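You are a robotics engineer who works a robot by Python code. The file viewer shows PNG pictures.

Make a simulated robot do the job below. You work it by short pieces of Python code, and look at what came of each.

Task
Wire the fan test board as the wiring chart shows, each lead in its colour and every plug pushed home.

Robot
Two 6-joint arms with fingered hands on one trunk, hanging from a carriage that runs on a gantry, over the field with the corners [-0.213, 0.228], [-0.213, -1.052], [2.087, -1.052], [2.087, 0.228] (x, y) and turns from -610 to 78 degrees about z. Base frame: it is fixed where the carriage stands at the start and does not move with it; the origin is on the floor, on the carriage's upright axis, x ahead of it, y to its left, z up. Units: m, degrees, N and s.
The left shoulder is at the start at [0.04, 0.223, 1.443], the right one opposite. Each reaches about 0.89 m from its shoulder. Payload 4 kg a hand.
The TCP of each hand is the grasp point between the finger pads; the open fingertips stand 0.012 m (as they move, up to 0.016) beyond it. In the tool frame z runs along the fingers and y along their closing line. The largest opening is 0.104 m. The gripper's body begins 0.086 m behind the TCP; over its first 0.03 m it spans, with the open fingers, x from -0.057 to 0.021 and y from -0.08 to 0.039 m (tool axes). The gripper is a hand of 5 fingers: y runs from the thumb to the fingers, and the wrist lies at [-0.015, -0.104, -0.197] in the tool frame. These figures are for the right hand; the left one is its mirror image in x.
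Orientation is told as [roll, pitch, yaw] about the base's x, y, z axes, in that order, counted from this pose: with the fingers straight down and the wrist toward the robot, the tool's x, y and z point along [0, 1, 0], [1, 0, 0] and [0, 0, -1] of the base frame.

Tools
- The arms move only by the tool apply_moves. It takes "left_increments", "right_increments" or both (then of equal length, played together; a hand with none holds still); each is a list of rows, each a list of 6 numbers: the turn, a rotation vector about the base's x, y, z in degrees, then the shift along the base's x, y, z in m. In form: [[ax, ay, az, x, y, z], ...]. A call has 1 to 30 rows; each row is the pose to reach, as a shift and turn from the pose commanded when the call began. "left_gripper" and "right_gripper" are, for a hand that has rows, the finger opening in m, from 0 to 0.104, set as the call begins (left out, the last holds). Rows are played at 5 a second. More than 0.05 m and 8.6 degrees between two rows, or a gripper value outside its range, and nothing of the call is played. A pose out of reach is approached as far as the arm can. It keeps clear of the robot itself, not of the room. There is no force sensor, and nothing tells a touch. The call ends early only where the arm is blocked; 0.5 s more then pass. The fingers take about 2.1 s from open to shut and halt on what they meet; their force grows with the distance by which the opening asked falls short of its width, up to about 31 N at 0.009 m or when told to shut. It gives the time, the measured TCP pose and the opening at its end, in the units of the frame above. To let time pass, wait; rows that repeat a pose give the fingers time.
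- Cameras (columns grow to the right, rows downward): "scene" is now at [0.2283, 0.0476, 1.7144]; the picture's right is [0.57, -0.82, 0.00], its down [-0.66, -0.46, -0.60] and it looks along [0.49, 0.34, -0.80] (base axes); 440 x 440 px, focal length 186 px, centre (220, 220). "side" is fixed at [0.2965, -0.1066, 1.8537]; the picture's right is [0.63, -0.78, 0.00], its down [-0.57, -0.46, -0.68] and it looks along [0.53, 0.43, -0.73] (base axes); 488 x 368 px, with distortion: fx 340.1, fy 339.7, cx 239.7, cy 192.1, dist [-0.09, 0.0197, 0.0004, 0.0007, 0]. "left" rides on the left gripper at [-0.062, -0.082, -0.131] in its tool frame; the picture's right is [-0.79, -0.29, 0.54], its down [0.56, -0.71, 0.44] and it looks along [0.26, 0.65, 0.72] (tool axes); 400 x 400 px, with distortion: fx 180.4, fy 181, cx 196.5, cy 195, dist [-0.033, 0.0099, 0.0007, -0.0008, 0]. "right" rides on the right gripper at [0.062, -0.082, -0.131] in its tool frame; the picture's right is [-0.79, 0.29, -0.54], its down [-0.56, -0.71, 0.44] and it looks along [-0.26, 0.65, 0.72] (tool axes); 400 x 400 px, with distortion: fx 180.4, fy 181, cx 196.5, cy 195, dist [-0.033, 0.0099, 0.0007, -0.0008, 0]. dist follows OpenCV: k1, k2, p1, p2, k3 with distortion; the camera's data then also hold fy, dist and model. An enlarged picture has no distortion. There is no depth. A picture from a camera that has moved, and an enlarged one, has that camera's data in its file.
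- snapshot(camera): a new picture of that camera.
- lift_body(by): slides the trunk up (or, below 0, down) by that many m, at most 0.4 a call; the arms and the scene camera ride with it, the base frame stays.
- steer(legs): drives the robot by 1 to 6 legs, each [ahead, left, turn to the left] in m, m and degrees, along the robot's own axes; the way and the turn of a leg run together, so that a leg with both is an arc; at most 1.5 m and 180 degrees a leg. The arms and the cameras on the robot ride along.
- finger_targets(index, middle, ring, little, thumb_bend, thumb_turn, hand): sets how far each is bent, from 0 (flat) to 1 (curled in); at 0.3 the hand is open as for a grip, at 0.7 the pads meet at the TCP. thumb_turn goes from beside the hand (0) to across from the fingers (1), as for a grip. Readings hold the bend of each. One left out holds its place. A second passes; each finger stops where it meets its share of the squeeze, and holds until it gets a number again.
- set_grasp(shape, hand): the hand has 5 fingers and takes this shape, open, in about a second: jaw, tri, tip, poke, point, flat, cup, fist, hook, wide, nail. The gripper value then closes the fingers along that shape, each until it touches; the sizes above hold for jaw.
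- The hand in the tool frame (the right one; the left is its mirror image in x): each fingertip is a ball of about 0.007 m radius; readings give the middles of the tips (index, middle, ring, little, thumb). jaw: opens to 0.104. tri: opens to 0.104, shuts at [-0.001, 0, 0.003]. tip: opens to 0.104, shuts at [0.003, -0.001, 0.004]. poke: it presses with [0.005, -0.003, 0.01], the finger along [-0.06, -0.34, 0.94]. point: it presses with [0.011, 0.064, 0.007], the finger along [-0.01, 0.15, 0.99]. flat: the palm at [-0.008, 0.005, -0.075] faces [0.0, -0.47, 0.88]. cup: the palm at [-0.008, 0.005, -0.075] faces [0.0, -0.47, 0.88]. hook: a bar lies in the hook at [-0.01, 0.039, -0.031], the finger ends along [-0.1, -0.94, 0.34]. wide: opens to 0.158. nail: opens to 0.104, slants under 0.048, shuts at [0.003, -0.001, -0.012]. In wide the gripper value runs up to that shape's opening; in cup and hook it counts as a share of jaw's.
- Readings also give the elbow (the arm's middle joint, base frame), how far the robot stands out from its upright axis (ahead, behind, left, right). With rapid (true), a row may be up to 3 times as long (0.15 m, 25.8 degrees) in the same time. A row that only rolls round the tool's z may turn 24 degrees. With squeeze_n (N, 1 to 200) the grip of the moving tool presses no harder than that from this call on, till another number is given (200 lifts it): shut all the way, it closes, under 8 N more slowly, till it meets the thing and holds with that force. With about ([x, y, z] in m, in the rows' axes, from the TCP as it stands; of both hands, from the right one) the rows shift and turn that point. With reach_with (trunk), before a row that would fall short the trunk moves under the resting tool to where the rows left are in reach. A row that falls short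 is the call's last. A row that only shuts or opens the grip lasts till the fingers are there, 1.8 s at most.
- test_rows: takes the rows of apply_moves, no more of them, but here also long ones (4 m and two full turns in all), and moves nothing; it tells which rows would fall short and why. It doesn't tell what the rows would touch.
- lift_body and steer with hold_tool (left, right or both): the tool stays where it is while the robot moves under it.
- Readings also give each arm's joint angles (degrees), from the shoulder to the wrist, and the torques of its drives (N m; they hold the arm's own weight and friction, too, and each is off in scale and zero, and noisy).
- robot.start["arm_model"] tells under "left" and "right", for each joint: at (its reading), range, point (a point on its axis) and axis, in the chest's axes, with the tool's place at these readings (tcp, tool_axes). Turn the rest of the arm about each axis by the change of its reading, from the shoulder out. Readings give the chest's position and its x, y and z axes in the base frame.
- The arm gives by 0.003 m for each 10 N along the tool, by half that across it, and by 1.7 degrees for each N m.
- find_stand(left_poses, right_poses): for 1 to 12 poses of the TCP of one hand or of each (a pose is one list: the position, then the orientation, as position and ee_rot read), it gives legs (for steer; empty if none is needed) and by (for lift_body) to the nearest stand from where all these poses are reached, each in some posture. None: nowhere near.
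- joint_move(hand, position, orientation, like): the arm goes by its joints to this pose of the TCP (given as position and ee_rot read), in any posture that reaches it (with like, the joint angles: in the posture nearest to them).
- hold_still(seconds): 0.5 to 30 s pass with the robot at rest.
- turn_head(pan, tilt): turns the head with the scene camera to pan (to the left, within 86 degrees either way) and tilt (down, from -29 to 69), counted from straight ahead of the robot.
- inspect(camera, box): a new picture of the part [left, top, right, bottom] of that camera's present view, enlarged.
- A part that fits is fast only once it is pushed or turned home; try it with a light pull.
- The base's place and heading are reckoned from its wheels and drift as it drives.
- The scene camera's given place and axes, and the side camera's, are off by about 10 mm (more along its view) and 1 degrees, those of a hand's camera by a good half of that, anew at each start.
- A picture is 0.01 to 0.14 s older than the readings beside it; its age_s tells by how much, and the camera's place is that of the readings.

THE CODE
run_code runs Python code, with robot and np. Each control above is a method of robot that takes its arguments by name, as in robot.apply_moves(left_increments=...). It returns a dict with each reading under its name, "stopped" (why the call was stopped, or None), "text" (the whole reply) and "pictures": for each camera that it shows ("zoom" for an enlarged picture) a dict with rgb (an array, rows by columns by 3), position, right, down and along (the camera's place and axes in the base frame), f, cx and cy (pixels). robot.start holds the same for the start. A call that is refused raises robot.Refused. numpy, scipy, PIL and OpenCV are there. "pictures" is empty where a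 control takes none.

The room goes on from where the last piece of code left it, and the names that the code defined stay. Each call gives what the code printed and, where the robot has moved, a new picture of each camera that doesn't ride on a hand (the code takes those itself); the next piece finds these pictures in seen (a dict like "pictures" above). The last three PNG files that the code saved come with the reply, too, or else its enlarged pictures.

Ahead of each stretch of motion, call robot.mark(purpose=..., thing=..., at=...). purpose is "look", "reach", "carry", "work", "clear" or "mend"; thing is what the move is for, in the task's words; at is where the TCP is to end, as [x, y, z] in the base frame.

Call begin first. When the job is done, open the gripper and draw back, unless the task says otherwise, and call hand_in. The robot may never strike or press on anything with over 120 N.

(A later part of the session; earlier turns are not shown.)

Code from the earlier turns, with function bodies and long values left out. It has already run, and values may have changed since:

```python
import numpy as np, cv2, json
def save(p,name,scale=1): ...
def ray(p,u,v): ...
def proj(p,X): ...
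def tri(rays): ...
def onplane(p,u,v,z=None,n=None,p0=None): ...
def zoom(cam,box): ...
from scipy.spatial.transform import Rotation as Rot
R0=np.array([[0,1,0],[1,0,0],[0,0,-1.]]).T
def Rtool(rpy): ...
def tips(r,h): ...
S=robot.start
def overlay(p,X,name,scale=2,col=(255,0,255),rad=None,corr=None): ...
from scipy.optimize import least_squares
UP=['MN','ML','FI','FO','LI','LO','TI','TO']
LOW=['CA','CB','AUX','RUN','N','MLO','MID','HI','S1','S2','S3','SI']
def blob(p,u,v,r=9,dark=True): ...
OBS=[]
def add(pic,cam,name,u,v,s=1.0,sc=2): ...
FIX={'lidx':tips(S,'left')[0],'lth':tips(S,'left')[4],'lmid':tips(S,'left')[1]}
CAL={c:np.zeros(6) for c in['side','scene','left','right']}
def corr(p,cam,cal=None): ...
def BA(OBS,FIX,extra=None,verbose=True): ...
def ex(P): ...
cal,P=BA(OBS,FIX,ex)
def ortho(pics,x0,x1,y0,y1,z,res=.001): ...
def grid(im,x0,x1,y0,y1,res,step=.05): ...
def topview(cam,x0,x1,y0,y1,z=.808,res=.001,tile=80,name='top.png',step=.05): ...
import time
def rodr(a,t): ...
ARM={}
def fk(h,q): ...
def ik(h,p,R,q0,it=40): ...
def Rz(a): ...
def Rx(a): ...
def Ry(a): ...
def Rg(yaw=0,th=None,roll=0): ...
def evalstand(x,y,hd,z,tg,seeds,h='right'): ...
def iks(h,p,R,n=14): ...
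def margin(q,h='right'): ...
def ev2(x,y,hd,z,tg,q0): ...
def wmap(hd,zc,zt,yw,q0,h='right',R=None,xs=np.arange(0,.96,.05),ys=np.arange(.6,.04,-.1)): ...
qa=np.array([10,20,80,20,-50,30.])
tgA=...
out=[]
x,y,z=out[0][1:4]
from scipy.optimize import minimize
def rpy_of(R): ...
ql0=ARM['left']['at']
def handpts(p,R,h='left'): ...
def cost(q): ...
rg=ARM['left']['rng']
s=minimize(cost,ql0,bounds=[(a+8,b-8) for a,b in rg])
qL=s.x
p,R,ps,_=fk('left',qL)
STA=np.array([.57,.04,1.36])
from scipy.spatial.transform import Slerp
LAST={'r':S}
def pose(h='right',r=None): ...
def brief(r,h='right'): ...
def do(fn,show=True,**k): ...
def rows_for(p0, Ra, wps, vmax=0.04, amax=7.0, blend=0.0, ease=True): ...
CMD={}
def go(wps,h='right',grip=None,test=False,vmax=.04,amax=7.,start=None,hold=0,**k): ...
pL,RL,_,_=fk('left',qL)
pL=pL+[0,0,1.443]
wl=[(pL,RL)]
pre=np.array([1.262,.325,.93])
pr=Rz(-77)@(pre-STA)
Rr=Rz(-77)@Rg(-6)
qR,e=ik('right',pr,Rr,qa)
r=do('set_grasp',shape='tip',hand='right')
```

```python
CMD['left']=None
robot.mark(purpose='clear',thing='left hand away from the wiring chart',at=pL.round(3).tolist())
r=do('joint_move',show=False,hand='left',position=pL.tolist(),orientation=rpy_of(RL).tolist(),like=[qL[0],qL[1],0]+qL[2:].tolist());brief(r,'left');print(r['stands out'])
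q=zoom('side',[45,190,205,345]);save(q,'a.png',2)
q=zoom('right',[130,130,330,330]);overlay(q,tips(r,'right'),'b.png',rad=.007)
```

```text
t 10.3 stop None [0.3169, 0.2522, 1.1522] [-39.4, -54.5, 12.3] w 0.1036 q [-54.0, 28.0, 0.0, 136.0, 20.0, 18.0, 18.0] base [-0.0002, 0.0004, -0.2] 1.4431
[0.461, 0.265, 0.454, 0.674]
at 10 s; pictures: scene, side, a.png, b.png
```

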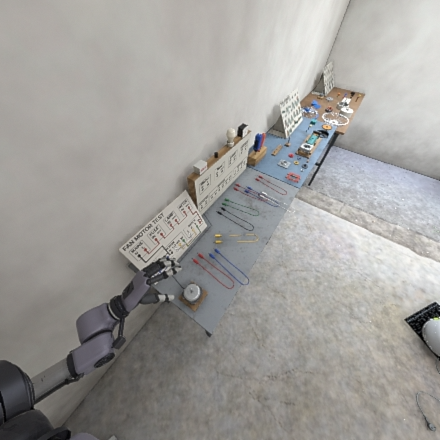

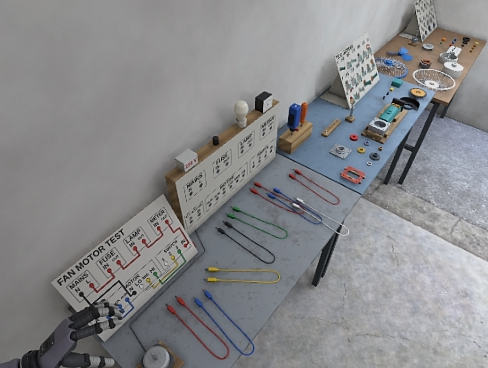

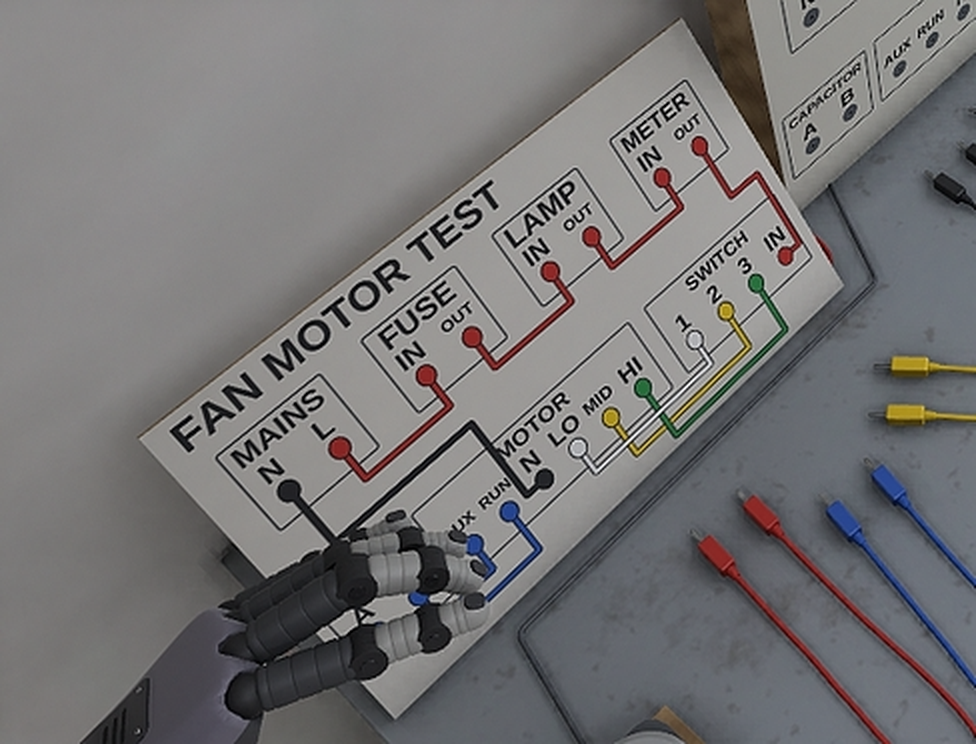

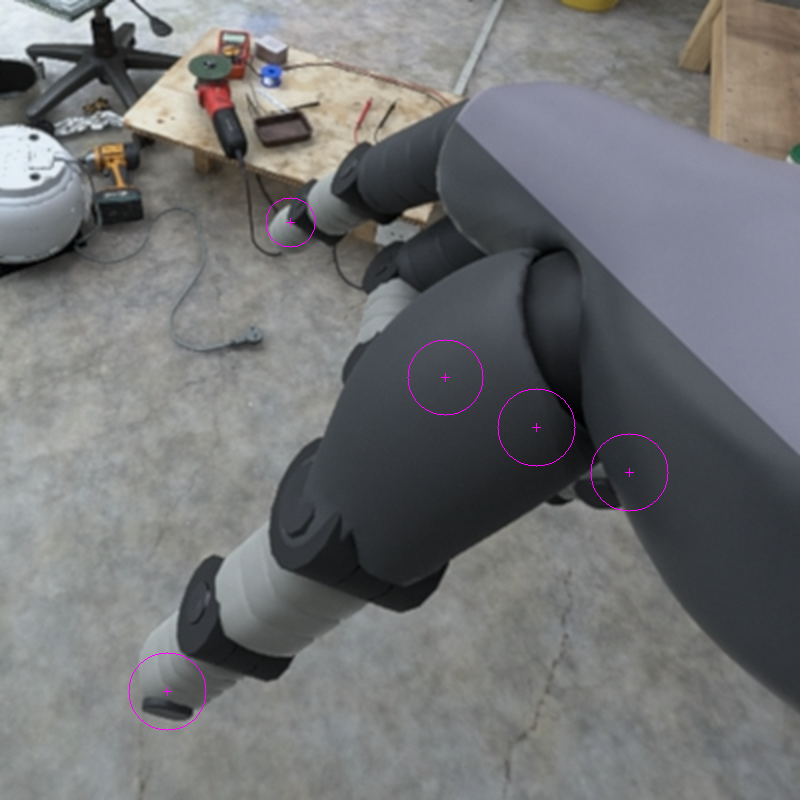

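```python
def leg_to(x,y,hd,cur=None):
    cx,cy,ch=cur or LAST['r']['robot x, y, heading'];d=(Rz(-ch)@[x-cx,y-cy,0])[:2];t=np.radians(hd-ch)
    V=np.eye(2) if abs(t)<1e-4 else np.array([[np.sin(t),-(1-np.cos(t))],[1-np.cos(t),np.sin(t)]])/t
    a=np.linalg.solve(V,d);return [float(a[0]),float(a[1]),float(hd-ch)]
TOP0=topview('side',.45,1.4,.03,.55,tile=82,res=.0007,name='top0.png')
robot.mark(purpose='reach',thing='red lead',at=pre.tolist())
lg=leg_to(.57,.04,76.5);print(lg)
r=do('steer',legs=[lg])
r=do('turn_head',pan=-58,tilt=62)
CMD['right']=None
save(robot.snapshot(camera='right')['pictures']['right'],'r.png',2)
```

```text
[0.5101096314308708, -0.3463738268347441, 76.7]
t 14.3 stop None [1.2617, 0.3332, 1.0141] [32.0, 0.0, -5.7] w 0.0991 q [-20.0, 50.0, 0.0, 98.0, 1.0, -54.0, 122.0] base [0.5714, 0.0445, 77.4] 1.4432
t 16.4 stop None [1.2616, 0.3334, 1.0139] [32.0, 0.0, -5.7] w 0.0991 q [-20.0, 50.0, 0.0, 98.0, 1.0, -54.0, 122.0] base [0.5717, 0.0447, 77.4] 1.4432
at 16 s; pictures: scene, side, top0.png, r.png
```

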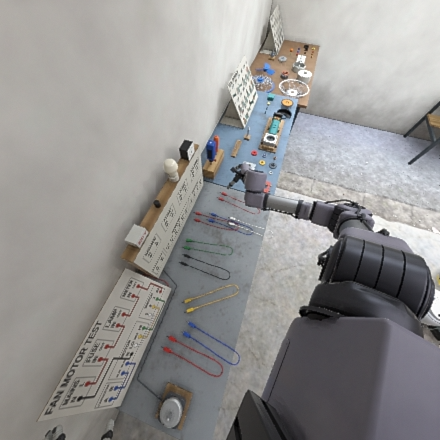

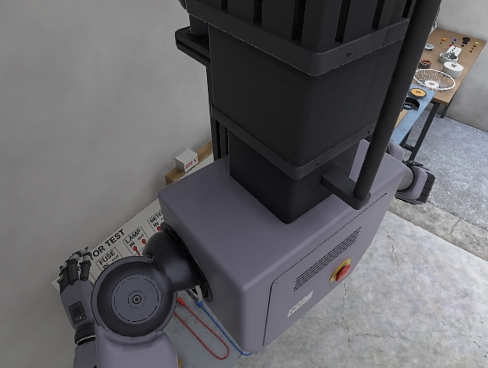

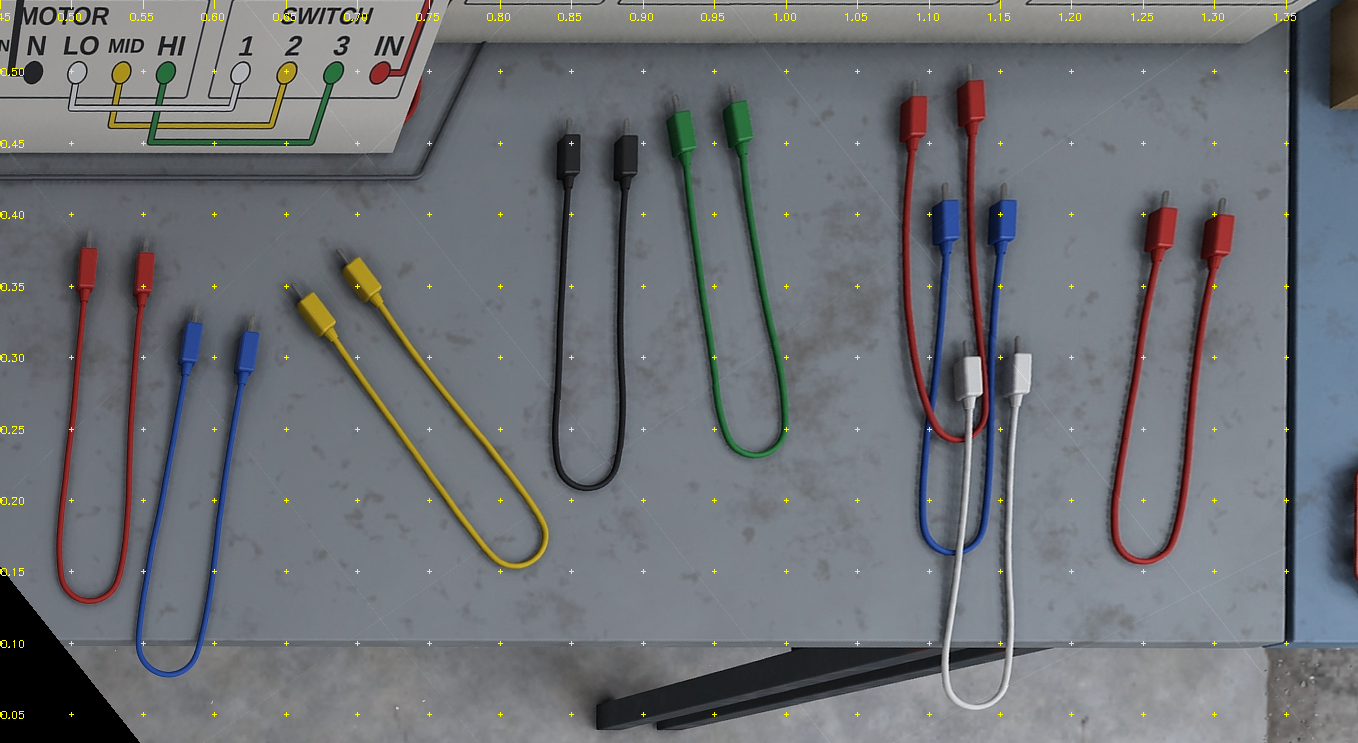

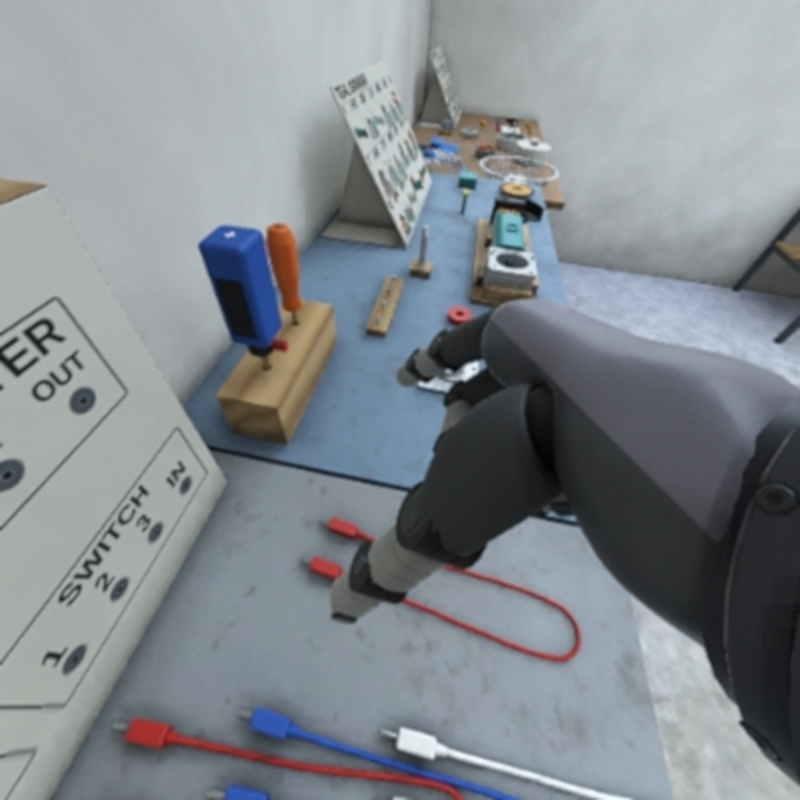

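```python
def zoom_at(cam,X,half=None,base=None):
    p=corr(base or robot.snapshot(camera=cam)['pictures'][cam],cam);u,v=proj(p,X)[0];h,w=p['rgb'].shape[:2]
    hw=half or w/12;hh=hw*h/w;u=np.clip(u,hw,w-hw);v=np.clip(v,hh,h-hh)
    return zoom(cam,[round(u-hw),round(v-hh),round(u+hw),round(v+hh)])
def mosaic(ps,name,scale=2,cols=None):
    ims=[np.asarray(p['rgb'] if isinstance(p,dict) else p).astype('uint8') for p in ps];cols=cols or len(ims)
    h=max(i.shape[0] for i in ims);w=max(i.shape[1] for i in ims);rows=-(-len(ims)//cols);M=np.zeros((h*rows,w*cols,3),'uint8')
    for k,i in enumerate(ims): M[k//cols*h:k//cols*h+i.shape[0],k%cols*w:k%cols*w+i.shape[1]]=i
    save({'rgb':M},name,scale)
a=zoom('right',[0,180,67,247]);b=zoom('right',[50,350,117,400]);c=zoom('right',[140,245,207,312]);d=zoom('right',[25,275,92,342])
mosaic([a,b,c,d],'a.png',1.5,2)
e=zoom_at('scene',P['p_y1']);f=zoom_at('scene',P['p_r5']);g=zoom_at('scene',np.array([.74,.48,.8]));h=zoom_at('scene',P['p_w1'])
mosaic([e,f,g,h],'b.png',1.5,2)
```

```text
at 16 s; pictures: a.png, b.png
```

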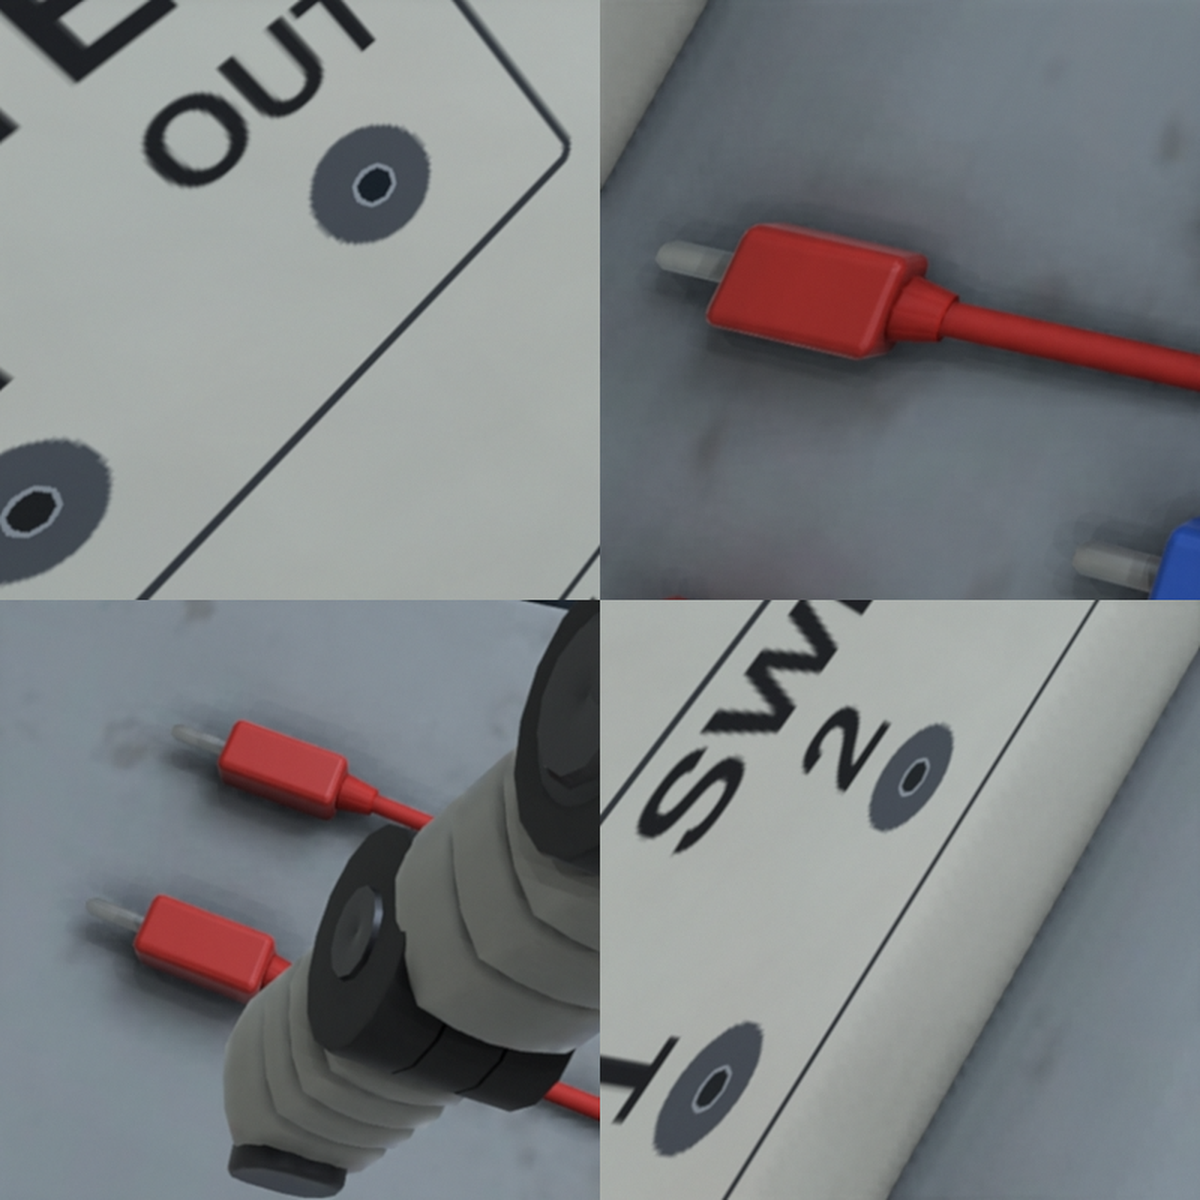

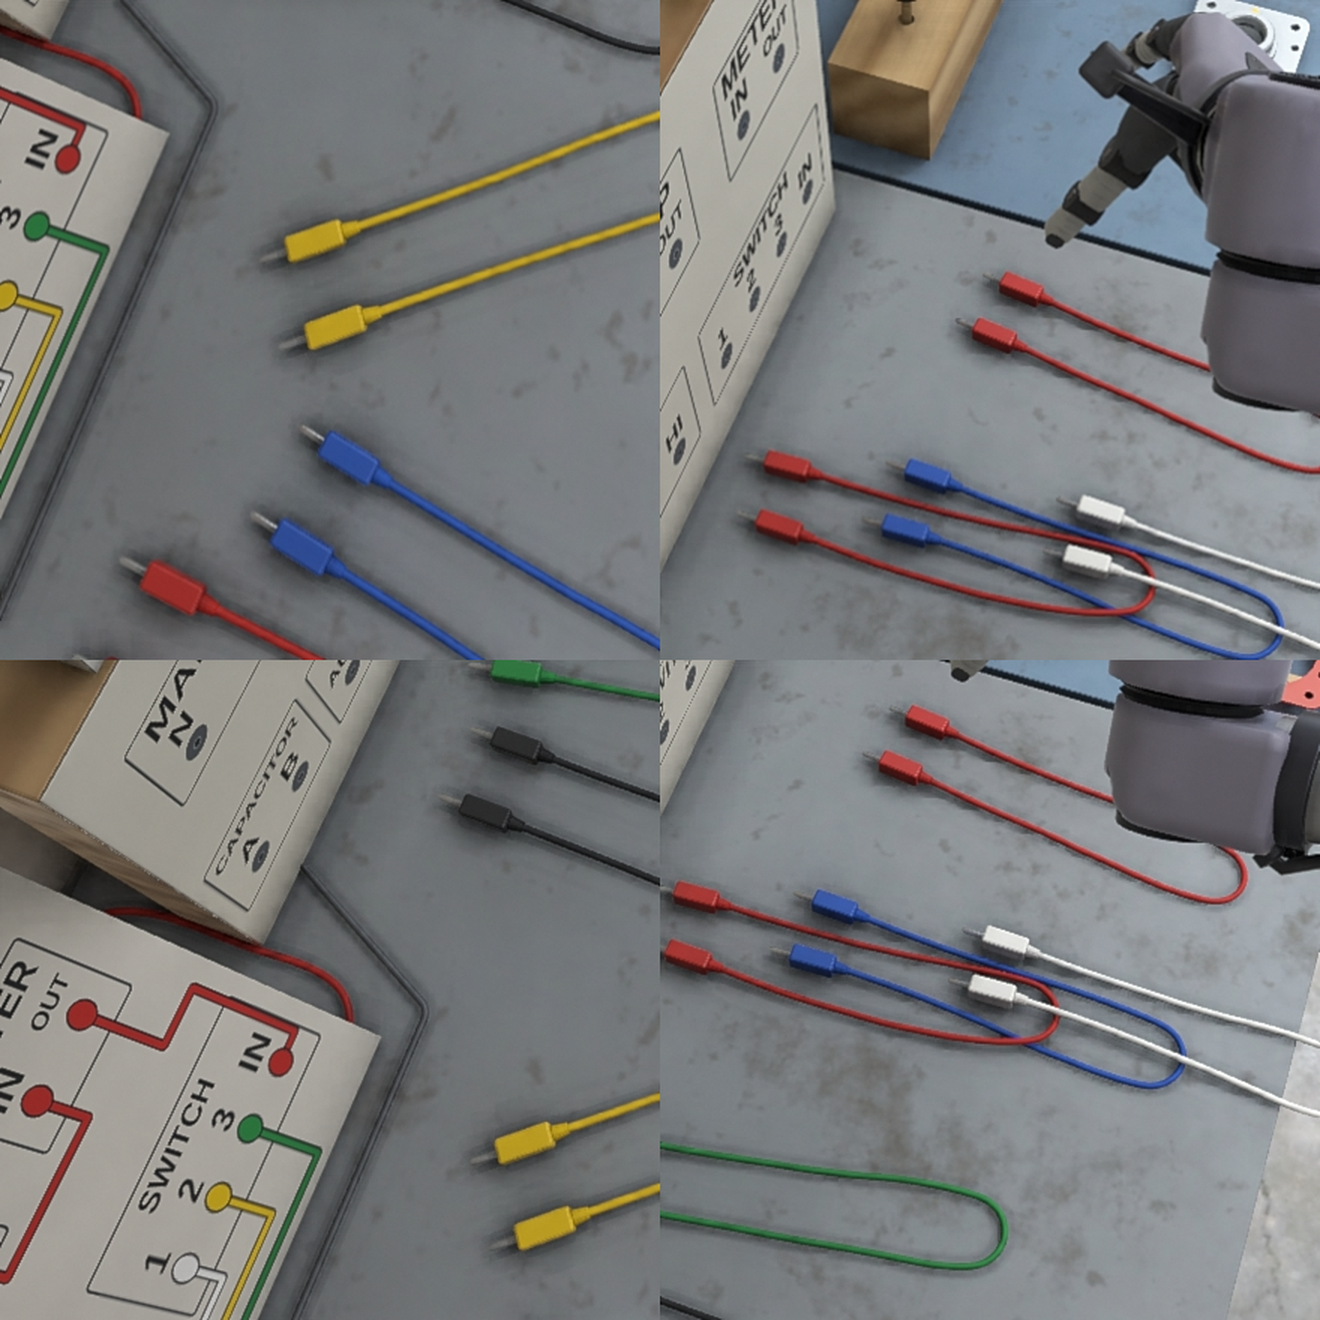

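```python
SOCK={k:P[k].copy() for k in UP+LOW}
def board_axes(SK=None):
    SK=SK or SOCK;A=np.array([SK[k] for k in UP+LOW]);c=A.mean(0);_,_,Vt=np.linalg.svd(A-c);n=Vt[2]*np.sign(Vt[2][1])
    u=np.cross(n,[0,0,1.]);u/=np.linalg.norm(u);return u,n,np.cross(u,n)
def rectify(q,C,eu,ev,half,res):
    t=np.arange(-half,half+res/2,res);A,B=np.meshgrid(t,t);W=C+A.reshape(-1,1)*eu-B.reshape(-1,1)*ev
    uv=proj(q,W).reshape(A.shape+(2,)).astype('float32')-.5;h,w=q['rgb'].shape[:2]
    ok=(uv[...,0]>=0)&(uv[...,0]<=w-1)&(uv[...,1]>=0)&(uv[...,1]<=h-1)
    return cv2.remap(np.asarray(q['rgb']).astype('float32'),uv[...,0],uv[...,1],cv2.INTER_LINEAR),ok,t
RD=.007
def ringk(res,r0,r1,n):
    t=np.arange(-n,n+1)*res;r=np.hypot(*np.meshgrid(t,t));return np.clip((r-r0)/res+.5,0,1)*np.clip((r1-r)/res+.5,0,1)
def peak(m):
    i,j=np.unravel_index(np.argmax(m),m.shape);d=[0,0]
    if 0<i<m.shape[0]-1 and 0<j<m.shape[1]-1:
        d=[.5*(m[i-1,j]-m[i+1,j])/(m[i-1,j]-2*m[i,j]+m[i+1,j]+1e-12),.5*(m[i,j-1]-m[i,j+1])/(m[i,j-1]-2*m[i,j]+m[i,j+1]+1e-12)]
    return i+d[0],j+d[1],m[i,j]
def find_socket(pic,cam,C,search=.008):
    q=corr(pic,cam);eu,n,ev=board_axes();res=.00015
    im,ok,t=rectify(q,C,eu,ev,.010+search,res);g=im.mean(2);N=int(.009/res)
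    T=(1-ringk(res,-1,RD,N)).astype('float32');M=(ringk(res,RD-.003,RD+.002,N)>.5).astype('float32')
    m=np.nan_to_num(cv2.matchTemplate(g,T,cv2.TM_CCOEFF_NORMED,mask=M),posinf=0,neginf=0)
    m[cv2.matchTemplate((~ok).astype('float32'),M,cv2.TM_CCORR)>20]=-1
    i,j,sc=peak(m);a=t[0]+(j+N)*res;b=t[0]+(i+N)*res;Xd=C+a*eu-b*ev
    res=.00008;im2,ok2,t2=rectify(q,Xd,eu,ev,.0052,res);N=int(.0036/res)
    T=(ringk(res,.00225,.0027,N)-.6*ringk(res,-1,.00225,N)).astype('float32');M=(ringk(res,.001,.0036,N)>.5).astype('float32')
    m=np.nan_to_num(cv2.matchTemplate(im2.mean(2),T,cv2.TM_CCOEFF_NORMED,mask=M),posinf=0,neginf=0);i,j,s2=peak(m)
    Xh=Xd+(t2[0]+(j+N)*res)*eu-(t2[0]+(i+N)*res)*ev
    vis,_,tv=rectify(q,Xd,eu,ev,.01,.0001);vis=vis.clip(0,255).astype('uint8').copy();cv2.circle(vis,(100,100),int(RD/.0001),(255,0,255),1)
    cv2.drawMarker(vis,(int(round(100+(Xh-Xd)@eu/.0001)),int(round(100-(Xh-Xd)@ev/.0001))),(0,255,0),0,9,1)
    return dict(disc=proj(q,Xd)[0],hole=proj(q,Xh)[0],sd=sc,sh=s2,Xd=Xd,Xh=Xh,vis=vis)
def see_sockets(cam,names,search=.008,show=None,base=None):
    base=base or robot.snapshot(camera=cam)['pictures'][cam];q=corr(base,cam);out={};h,w=base['rgb'].shape[:2];zs=[]
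    for k in names:
        u,v=proj(q,SOCK[k])[0]
        if not(6<u<w-6 and 6<v<h-6) or (SOCK[k]-q['position'])@q['along']<.03: continue
        z=None
        for c in zs:
            uv=proj(corr(c,cam),SOCK[k]+np.array([[.02,0,.02],[-.02,0,-.02],[.02,0,-.02],[-.02,0,.02]]))
            if uv.min()>0 and uv.max()<c['rgb'].shape[0]: z=c
        if z is None: z=zoom_at(cam,SOCK[k],base=base);zs.append(z)
        d=find_socket(z,cam,SOCK[k],search);d['pic']=z;out[k]=d;cv2.putText(d['vis'],'%s %.2f %.2f'%(k,d['sd'],d['sh']),(2,12),0,.45,(255,0,0),1)
    if show and out: mosaic([d['vis'] for d in out.values()],show,1,min(7,len(out)))
    return out
o1=see_sockets('scene',UP+LOW,.015,'a.png');o2=see_sockets('right',UP+LOW,.015,'b.png')
for o in(o1,o2):
    for k,d in o.items(): print(k,((d['Xd']-SOCK[k])*1000).round(1),((d['Xh']-d['Xd'])*1000).round(2),round(d['sd'],2),round(d['sh'],2))
```

```text
MN [ 0.3 -0.  -4.3] [ 0.19 -0.   -0.74] 0.76 0.61
ML [ 0.4 -0.  -4.5] [-0.03 -0.   -0.72] 0.79 0.58
FI [ 0.3 -0.  -4.7] [ 0.25 -0.   -0.71] 0.81 0.59
FO [ 0.8 -0.  -4.5] [ 0.32 -0.   -0.71] 0.81 0.55
LI [ 0.5 -0.  -4.7] [ 0.34 -0.   -0.69] 0.8 0.53
LO [ 0.7 -0.  -4.8] [ 0.81 -0.   -1.09] 0.83 0.47
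TI [ 1.6 -0.  -4.8] [ 0.82 -0.   -0.95] 0.84 0.41
TO [ 1.8 -0.  -4.9] [ 1.21 -0.   -1.48] 0.84 0.39
CA [ 1.  -0.  -4.4] [ 0.23 -0.   -0.91] 0.86 0.46
CB [ 1.  -0.  -4.5] [ 0.23 -0.   -1.11] 0.85 0.47
AUX [ 1.1 -0.  -4.7] [ 0.37 -0.   -1.38] 0.83 0.44
RUN [ 1.3 -0.  -4.7] [ 0.24 -0.   -0.69] 0.83 0.51
N [ 1.3 -0.  -4.8] [ 0.46 -0.   -1.42] 0.83 0.44
MLO [ 1.1 -0.  -4.9] [ 0.46 -0.   -0.89] 0.84 0.44
MID [ 1.3 -0.  -4.8] [ 0.63 -0.   -1.54] 0.85 0.39
HI [ 1.7 -0.  -5. ] [ 0.59 -0.   -1.02] 0.84 0.38
S1 [ 2.1 -0.  -5.2] [ 0.71 -0.   -1.29] 0.85 0.26
S2 [ 2.  -0.  -5.4] [ 0.96 -0.   -1.68] 0.84 0.33
S3 [ 2.1 -0.  -5.4] [ 1.12 -0.   -1.68] 0.83 0.25
SI [ 2.6 -0.  -5.4] [ 1.05 -0.   -0.92] 0.84 0.32
TO [ 3.7 -0.  -9.3] [ 0.65 -0.   -0.05] 0.63 0.84
S1 [ 5.9 -0.  -7.7] [ 0.4  -0.   -0.67] 0.69 0.82
S2 [ 5.4 -0.  -7.9] [ 0.1  -0.   -0.84] 0.71 0.81
S3 [ 4.7 -0.  -9. ] [ 0.29 -0.   -0.46] 0.71 0.78
SI [ 4.5 -0.  -9.6] [ 0.36 -0.   -0.41] 0.71 0.77
at 16 s; pictures: a.png, b.png
```

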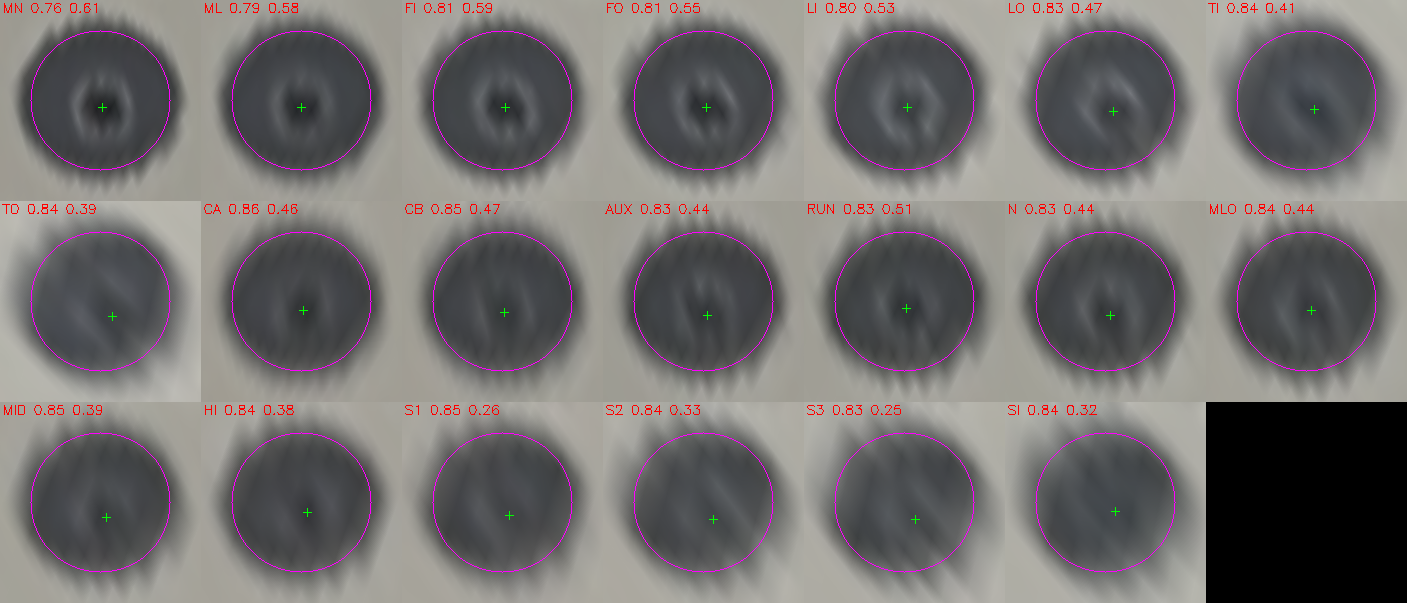

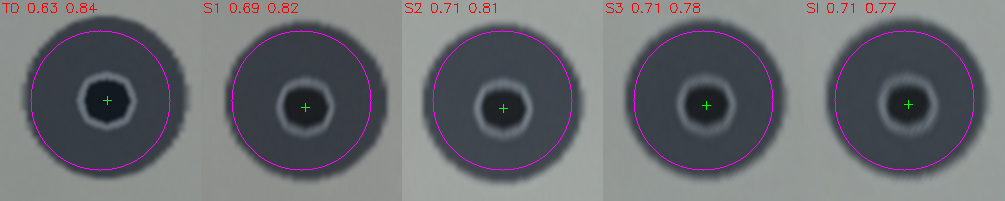

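```python
RD=.008
STAND={0:np.zeros(3),1:np.zeros(3)};CUR={'s':1,'v':1};PIV={0:np.zeros(3),1:np.array([.57,.045,0])}
VN={}
def st_T(s,ST=None):
    d=(ST or STAND)[s];R=Rz(np.degrees(d[2]));return R,PIV[s]-R@PIV[s]+[d[0],d[1],0]   # reported -> world
def corr(p,cam,cal=None,ST=None,vn=None):
    d=(cal or CAL)[cam]+(vn if vn is not None else VN).get((cam,p.get('v',-1)),0)
    B=np.array([p['right'],p['down'],p['along']]).T
    U,_,Vt=np.linalg.svd(B);B=U@Vt
    Rs,ts=st_T(p.get('s',0),ST)
    q=dict(p);q['position']=Rs@(np.array(p['position'])+B@d[3:])+ts;q['right'],q['down'],q['along']=(Rs@B@Rot.from_rotvec(d[:3]).as_matrix()).T
    return q
def tag(p): p['s']=CUR['s'];p['v']=CUR['v'];return p
def snap(cam): return tag(robot.snapshot(camera=cam)['pictures'][cam])
def zoom(cam,box): return tag(robot.inspect(camera=cam,box=[int(b) for b in box])['pictures']['zoom'])
def zoom_at(cam,X,half=None,base=None):
    p=corr(base or snap(cam),cam);u,v=proj(p,X)[0];h,w=p['rgb'].shape[:2]
    hw=half or w/12;hh=hw*h/w;u=np.clip(u,hw,w-hw);v=np.clip(v,hh,h-hh)
    return zoom(cam,[round(u-hw),round(v-hh),round(u+hw),round(v+hh)])
def pose(h='right',r=None):
    r=r or LAST['r'];Rs,ts=st_T(CUR['s']);return Rs@np.array(r[h+'_position'])+ts,Rs@Rtool(r[h+'_ee_rot'])
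def do(fn,show=True,**k):
    r=getattr(robot,fn)(**k);LAST['r']=r;CUR['v']+=1
    if fn=='steer':
        s=max(STAND)+1;PIV[s]=np.r_[r['robot x, y, heading'][:2],0];R,t=st_T(CUR['s']);STAND[s]=np.r_[(R@PIV[s]+t-PIV[s])[:2],STAND[CUR['s']][2]];CUR['s']=s
    if show: brief(r)
    return r
_ss=see_sockets
def see_sockets(cam,names,search=.008,show=None): return _ss(cam,names,search,show,base=snap(cam))
o1=see_sockets('scene',UP+LOW,.015);o2=see_sockets('right',UP+LOW,.015,'b.png')
for o in(o1,o2):
    for k,d in o.items(): print(k,((d['Xd']-SOCK[k])*1000).round(1),((d['Xh']-d['Xd'])*1000).round(2),round(d['sd'],2),round(d['sh'],2))
l=snap('left');save(l,'l.png',2);print(l['position'],l['along'])
```

```text
MN [ 0.2 -0.  -4.3] [ 0.27 -0.   -0.76] 0.93 0.61
ML [ 0.4 -0.  -4.5] [-0.03 -0.   -0.7 ] 0.93 0.58
FI [ 0.3 -0.  -4.6] [ 0.26 -0.   -0.74] 0.92 0.59
FO [ 0.8 -0.  -4.5] [ 0.36 -0.   -0.7 ] 0.92 0.54
LI [ 0.5 -0.  -4.7] [ 0.38 -0.   -0.71] 0.91 0.53
LO [ 0.7 -0.  -4.8] [ 0.72 -0.   -1.04] 0.91 0.47
TI [ 1.6 -0.  -4.8] [ 0.76 -0.   -0.91] 0.89 0.41
TO [ 1.8 -0.  -4.9] [ 1.23 -0.   -1.49] 0.88 0.38
CA [ 1.  -0.  -4.5] [ 0.17 -0.   -1.  ] 0.9 0.47
CB [ 1.  -0.  -4.6] [ 0.21 -0.   -1.06] 0.9 0.48
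AUX [ 1.1 -0.  -4.7] [ 0.35 -0.   -1.29] 0.9 0.43
RUN [ 1.3 -0.  -4.7] [ 0.22 -0.   -0.71] 0.89 0.51
N [ 1.3 -0.  -4.8] [ 0.47 -0.   -1.42] 0.9 0.44
MLO [ 1.1 -0.  -4.9] [ 0.5  -0.   -0.88] 0.89 0.44
MID [ 1.2 -0.  -4.8] [ 0.66 -0.   -1.62] 0.89 0.39
HI [ 1.7 -0.  -5.1] [ 0.61 -0.   -1.06] 0.89 0.38
S1 [ 2.1 -0.  -5.2] [ 0.64 -0.   -1.09] 0.88 0.27
S2 [ 2.  -0.  -5.4] [ 0.89 -0.   -1.59] 0.86 0.32
S3 [ 2.2 -0.  -5.4] [ 1.12 -0.   -1.68] 0.86 0.26
SI [ 2.7 -0.  -5.4] [ 0.94 -0.   -0.9 ] 0.85 0.31
TO [ 4.2 -0.  -9. ] [ 0.16 -0.   -0.35] 0.97 0.85
S1 [ 6.4 -0.  -7.8] [-0.07 -0.   -0.61] 0.97 0.82
S2 [ 5.4 -0.  -8.2] [ 0.09 -0.   -0.56] 0.97 0.81
S3 [ 4.8 -0.  -8.9] [ 0.13 -0.   -0.57] 0.97 0.78
SI [ 4.6 -0.  -9.4] [ 0.19 -0.   -0.61] 0.97 0.77
[0.3598 0.2475 1.1656] [0.2637 0.9585 0.1086]
at 16 s; pictures: b.png, l.png
```

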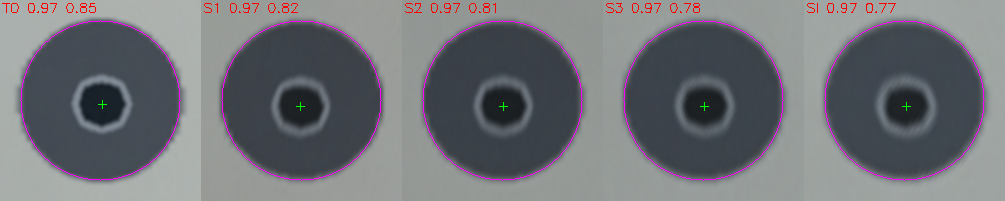

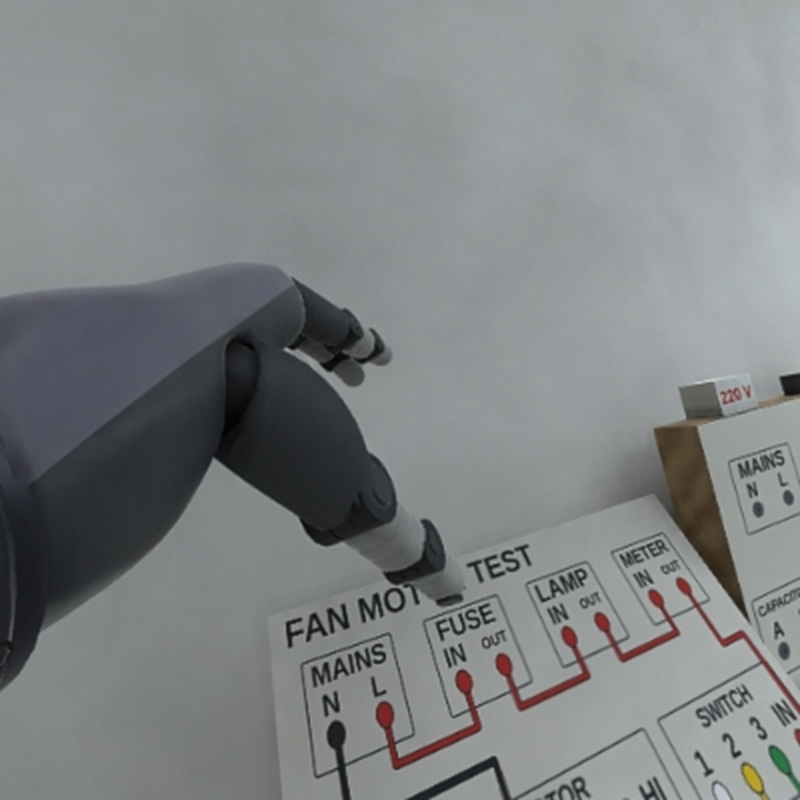

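```python
SOBS=[]
def keep(o,cam,thr=.8,holes=True):
    for k,d in o.items():
        if d['sd']>thr:
            SOBS.append((d['pic'],cam,k,'disc',d['disc'],.25 if cam=='scene' else .35))
            if holes and cam=='right' and d['sh']>.7: SOBS.append((d['pic'],cam,k,'hole',d['hole'],.4))
keep(o1,'scene');keep(o2,'right')
PL={k[2:]:P[k].copy() for k in P if k.startswith('p_')}
V1={'r5':zoom_at('right',PL['r5']),'r4':zoom_at('right',PL['r4']),'b4':zoom_at('right',PL['b4']),'w2':zoom_at('right',PL['w2'])}
V1s={k:zoom_at('scene',PL[k]) for k in['r5','b3','g1','y1','r1']}
robot.mark(purpose='reach',thing='red lead',at=[1.262,.333,.93])
r=do('lift_body',by=-.083);CMD['right']=None
o1=see_sockets('scene',UP+LOW,.012);o2=see_sockets('right',UP+LOW,.015,'b.png');keep(o1,'scene');keep(o2,'right')
V2={'r5':zoom_at('right',PL['r5']),'r6':zoom_at('right',PL['r6'])}
V2s={k:zoom_at('scene',PL[k]) for k in['r5','b3','g1','y1','r1']}
save(snap('right'),'r.png',2);mosaic(list(V2.values()),'a.png',1.5)
```

```text
t 18.0 stop None [1.2631, 0.3333, 0.9295] [32.0, 0.0, -5.6] w 0.0991 q [-20.0, 50.0, 0.0, 97.0, 1.0, -54.0, 122.0] base [0.5717, 0.0447, 77.4] 1.3616
at 18 s; pictures: scene, side, b.png, r.png, a.png
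```

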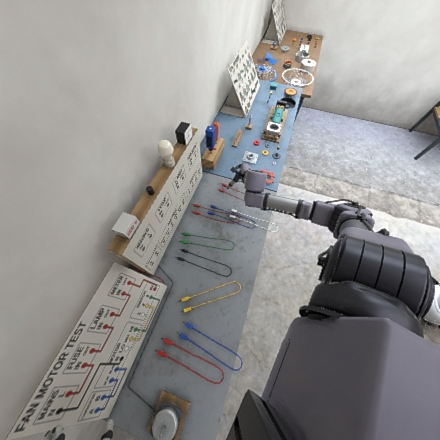

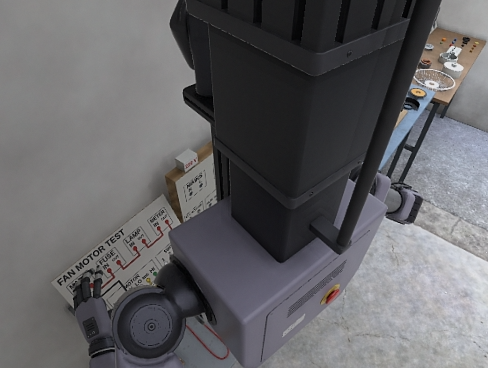

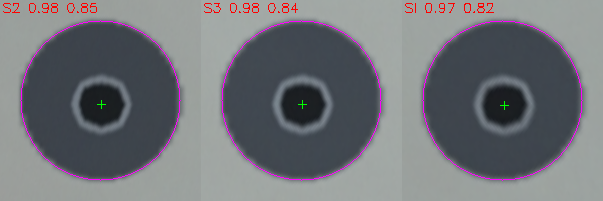

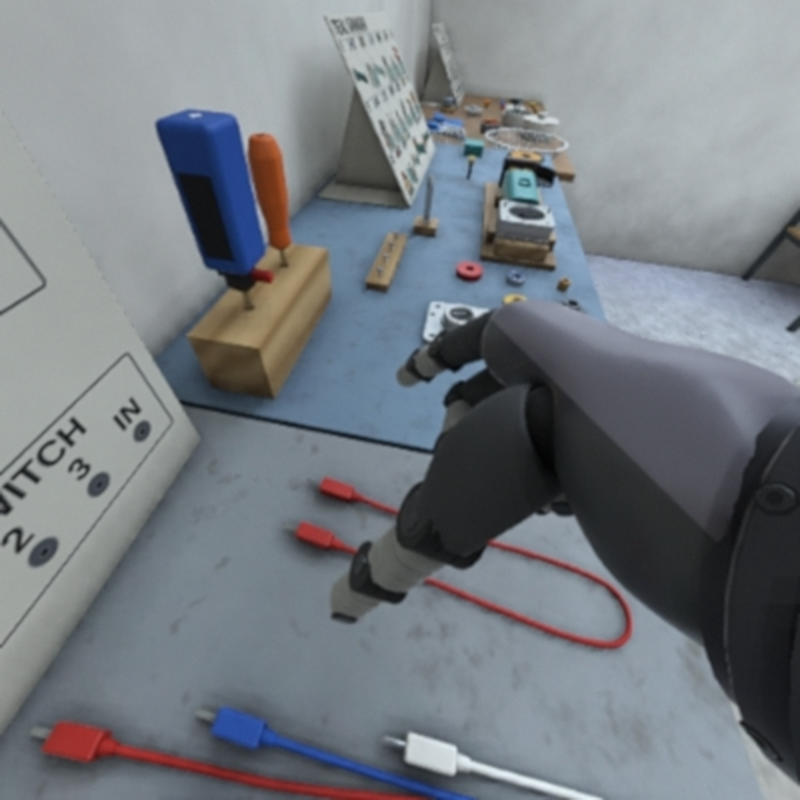

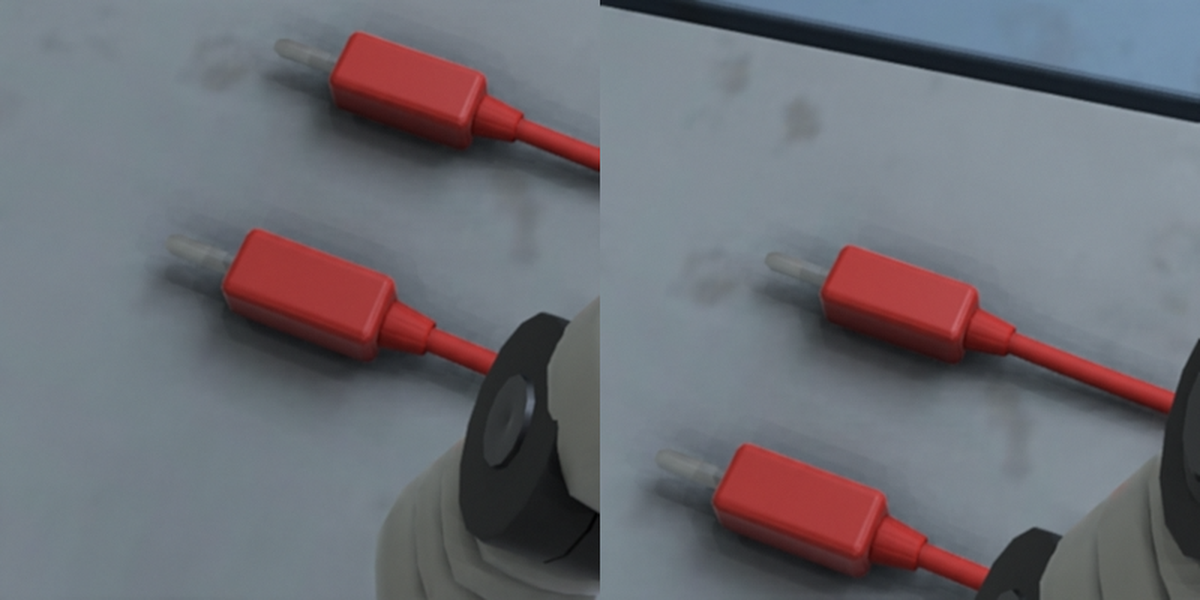

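```python
from scipy.sparse import lil_matrix
BRD=dict(xs=np.array([SOCK[k][0] for k in UP+LOW]),zu=1.0004,zl=.867,y0=.5228,sl=0.,dh=.00035)
FPTS={k:P[k].copy() for k in P if k not in UP+LOW and k not in FIX}
def socks(b):
    return {k:np.array([b['xs'][i],b['y0']+b['sl']*(b['xs'][i]-1.04),b['zu'] if i<8 else b['zl']]) for i,k in enumerate(UP+LOW)}
XOBS=[]   # (pic,cam,fn(points)->world point,uv,sigma)
VSIG=np.array([np.radians(.08)]*3+[.0006]*3)
def BA2(verbose=True,nfev=30):
    global SOCK
    fn=[n for n in FPTS if sum(o[2]==n for o in OBS)>1];cams=list(CAL);sts=[s for s in STAND if s>0]
    views=sorted({(o[1],o[0].get('v',-1)) for o in SOBS}|{(o[1],o[0].get('v',-1)) for o in OBS if o[0].get('v',-1)>0})
    i1=24;i2=i1+3*len(sts);i3=i2+6*len(views);i4=i3+25
    x0=np.r_[np.concatenate([CAL[c] for c in cams]),np.concatenate([STAND[s] for s in sts]),np.concatenate([VN.get(v,np.zeros(6)) for v in views]),BRD['xs'],BRD['zu'],BRD['zl'],BRD['y0'],BRD['sl'],BRD['dh'],np.concatenate([FPTS[n] for n in fn])]
    G={}
    for o in OBS:
        if o[2] in fn or o[2] in FIX or o[2] in UP+LOW: G.setdefault(id(o[0]),[o[0],o[1],[]])[2].append((o[2],'disc',np.array(o[3:5]),o[5]))
    for o in SOBS: G.setdefault(id(o[0]),[o[0],o[1],[]])[2].append(o[2:])
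    G=[(g[0],g[1],[o[0] for o in g[2]],np.array([[0,o[1]=='hole',0] for o in g[2]]),np.array([o[2] for o in g[2]]),np.array([o[3] for o in g[2]])[:,None]) for g in G.values()]
    def un(x):
        cal={c:x[6*i:6*i+6] for i,c in enumerate(cams)};ST={0:np.zeros(3)};ST.update({s:x[i1+3*i:i1+3*i+3] for i,s in enumerate(sts)})
        vn={v:x[i2+6*i:i2+6*i+6] for i,v in enumerate(views)};b=x[i3:i4];b=dict(xs=b[:20],zu=b[20],zl=b[21],y0=b[22],sl=b[23],dh=b[24])
        return cal,ST,vn,b,dict(zip(fn,x[i4:].reshape(-1,3)))
    def f(x):
        cal,ST,vn,b,FP=un(x);Q=dict(FP);Q.update(FIX);Q.update(socks(b));res=[]
        for pic,cam,ns,hh,uv,sg in G:
            res.append(((proj(corr(pic,cam,cal,ST,vn),np.array([Q[n] for n in ns])+hh*b['dh'])-uv)/sg).ravel())
        for c in cams: res.append(cal[c]/((1 if c in('side','scene') else .6)*np.array([.015]*3+[.008,.008,.012])))
        for s in sts: res.append(ST[s]/[.01,.01,.01])
        for v in views: res.append(vn[v]/VSIG)
        zs=np.array([FP[k][2] for k in FP if k.startswith('p_') and k[2]!='w']);res.append((zs-zs.mean())/.0015)
        for pic,cam,X,uv,sg in XOBS: res.append((proj(corr(pic,cam,cal,{s:np.zeros(3) for s in ST},{}),X)[0]-uv)/sg)
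        return np.concatenate(res)
    s=least_squares(f,x0,loss='soft_l1',x_scale=.001,max_nfev=nfev)
    cal,ST,vn,b,FP=un(s.x);CAL.update(cal);STAND.update(ST);VN.update(vn);BRD.update(b);FPTS.update(FP);SOCK=socks(b)
    if verbose:
        print('cost',round(s.cost,1),len(s.fun))
        for c in cams: print(c,np.degrees(cal[c][:3]).round(2),(cal[c][3:]*1000).round(1))
        for k in sts: print('stand',k,(ST[k][:2]*1000).round(1),np.degrees(ST[k][2]).round(2))
        for v in views: print(v,np.degrees(vn[v][:3]).round(2),(vn[v][3:]*1000).round(1))
        print({k:np.round(v,4) for k,v in b.items()})
    return s
t0=time.time();s=BA2();print(time.time()-t0);print({k:v.round(4) for k,v in FPTS.items() if k[:2]=='p_'})
```

```text
cost 31.4 453
side [ 0.24 -0.19  0.64] [-2.   2.9  6.3]
scene [-0.62  1.25 -0.03] [ 9.9 -7.7  2.5]
left [-0.27 -0.05  0.39] [-1.2  7.9 -0.8]
right [ 0.12 -0.23 -0.11] [ 3.  -2.5 -9.3]
stand 1 [-0.1  0.5] 0.04
('right', 1) [-0.   -0.08 -0.02] [ 0.2  0.1 -0.6]
('right', 2) [ 0.06 -0.04 -0.03] [ 0.1 -0.2 -1.2]
('scene', 1) [0.02 0.01 0.02] [-0.1 -0.6 -0.6]
('scene', 2) [-0.01  0.    0.05] [-0.2 -0.5 -0.1]
{'xs': array([0.8012, 0.8514, 0.9414, 0.9914, 1.0818, 1.1319, 1.2222, 1.2725,
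       0.7816, 0.8247, 0.8846, 0.9256, 0.9666, 1.0076, 1.0487, 1.0898,
       1.1592, 1.202 , 1.245 , 1.2879]), 'zu': np.float64(0.9998), 'zl': np.float64(0.8656), 'y0': np.float64(0.523), 'sl': np.float64(-0.0017), 'dh': np.float64(-0.0004)}
20.178253412246704
{'p_b1': array([0.5836, 0.3111, 0.808 ]), 'p_b2': array([0.6231, 0.3044, 0.8079]), 'p_b3': array([1.1131, 0.3958, 0.8076]), 'p_b4': array([1.1519, 0.3952, 0.8082]), 'p_g1': array([0.9269, 0.4574, 0.808 ]), 'p_g2': array([0.9666, 0.4643, 0.8082]), 'p_k1': array([0.848 , 0.4409, 0.8087]), 'p_k2': array([0.8879, 0.4401, 0.8082]), 'p_r1': array([0.5104, 0.3625, 0.8084]), 'p_r2': array([0.5508, 0.359 , 0.8081]), 'p_r3': array([1.0898, 0.468 , 0.8074]), 'p_r4': array([1.1295, 0.4782, 0.8078]), 'p_r5': array([1.2629, 0.3899, 0.8075]), 'p_r6': array([1.3027, 0.3836, 0.8082]), 'p_w1': array([1.1257, 0.2852, 0.8117]), 'p_w2': array([1.1652, 0.2892, 0.807 ]), 'p_y1': array([0.6715, 0.3314, 0.8082]), 'p_y2': array([0.703 , 0.3548, 0.8085])}
at 18 s; pictures: none, as the robot has not moved
```

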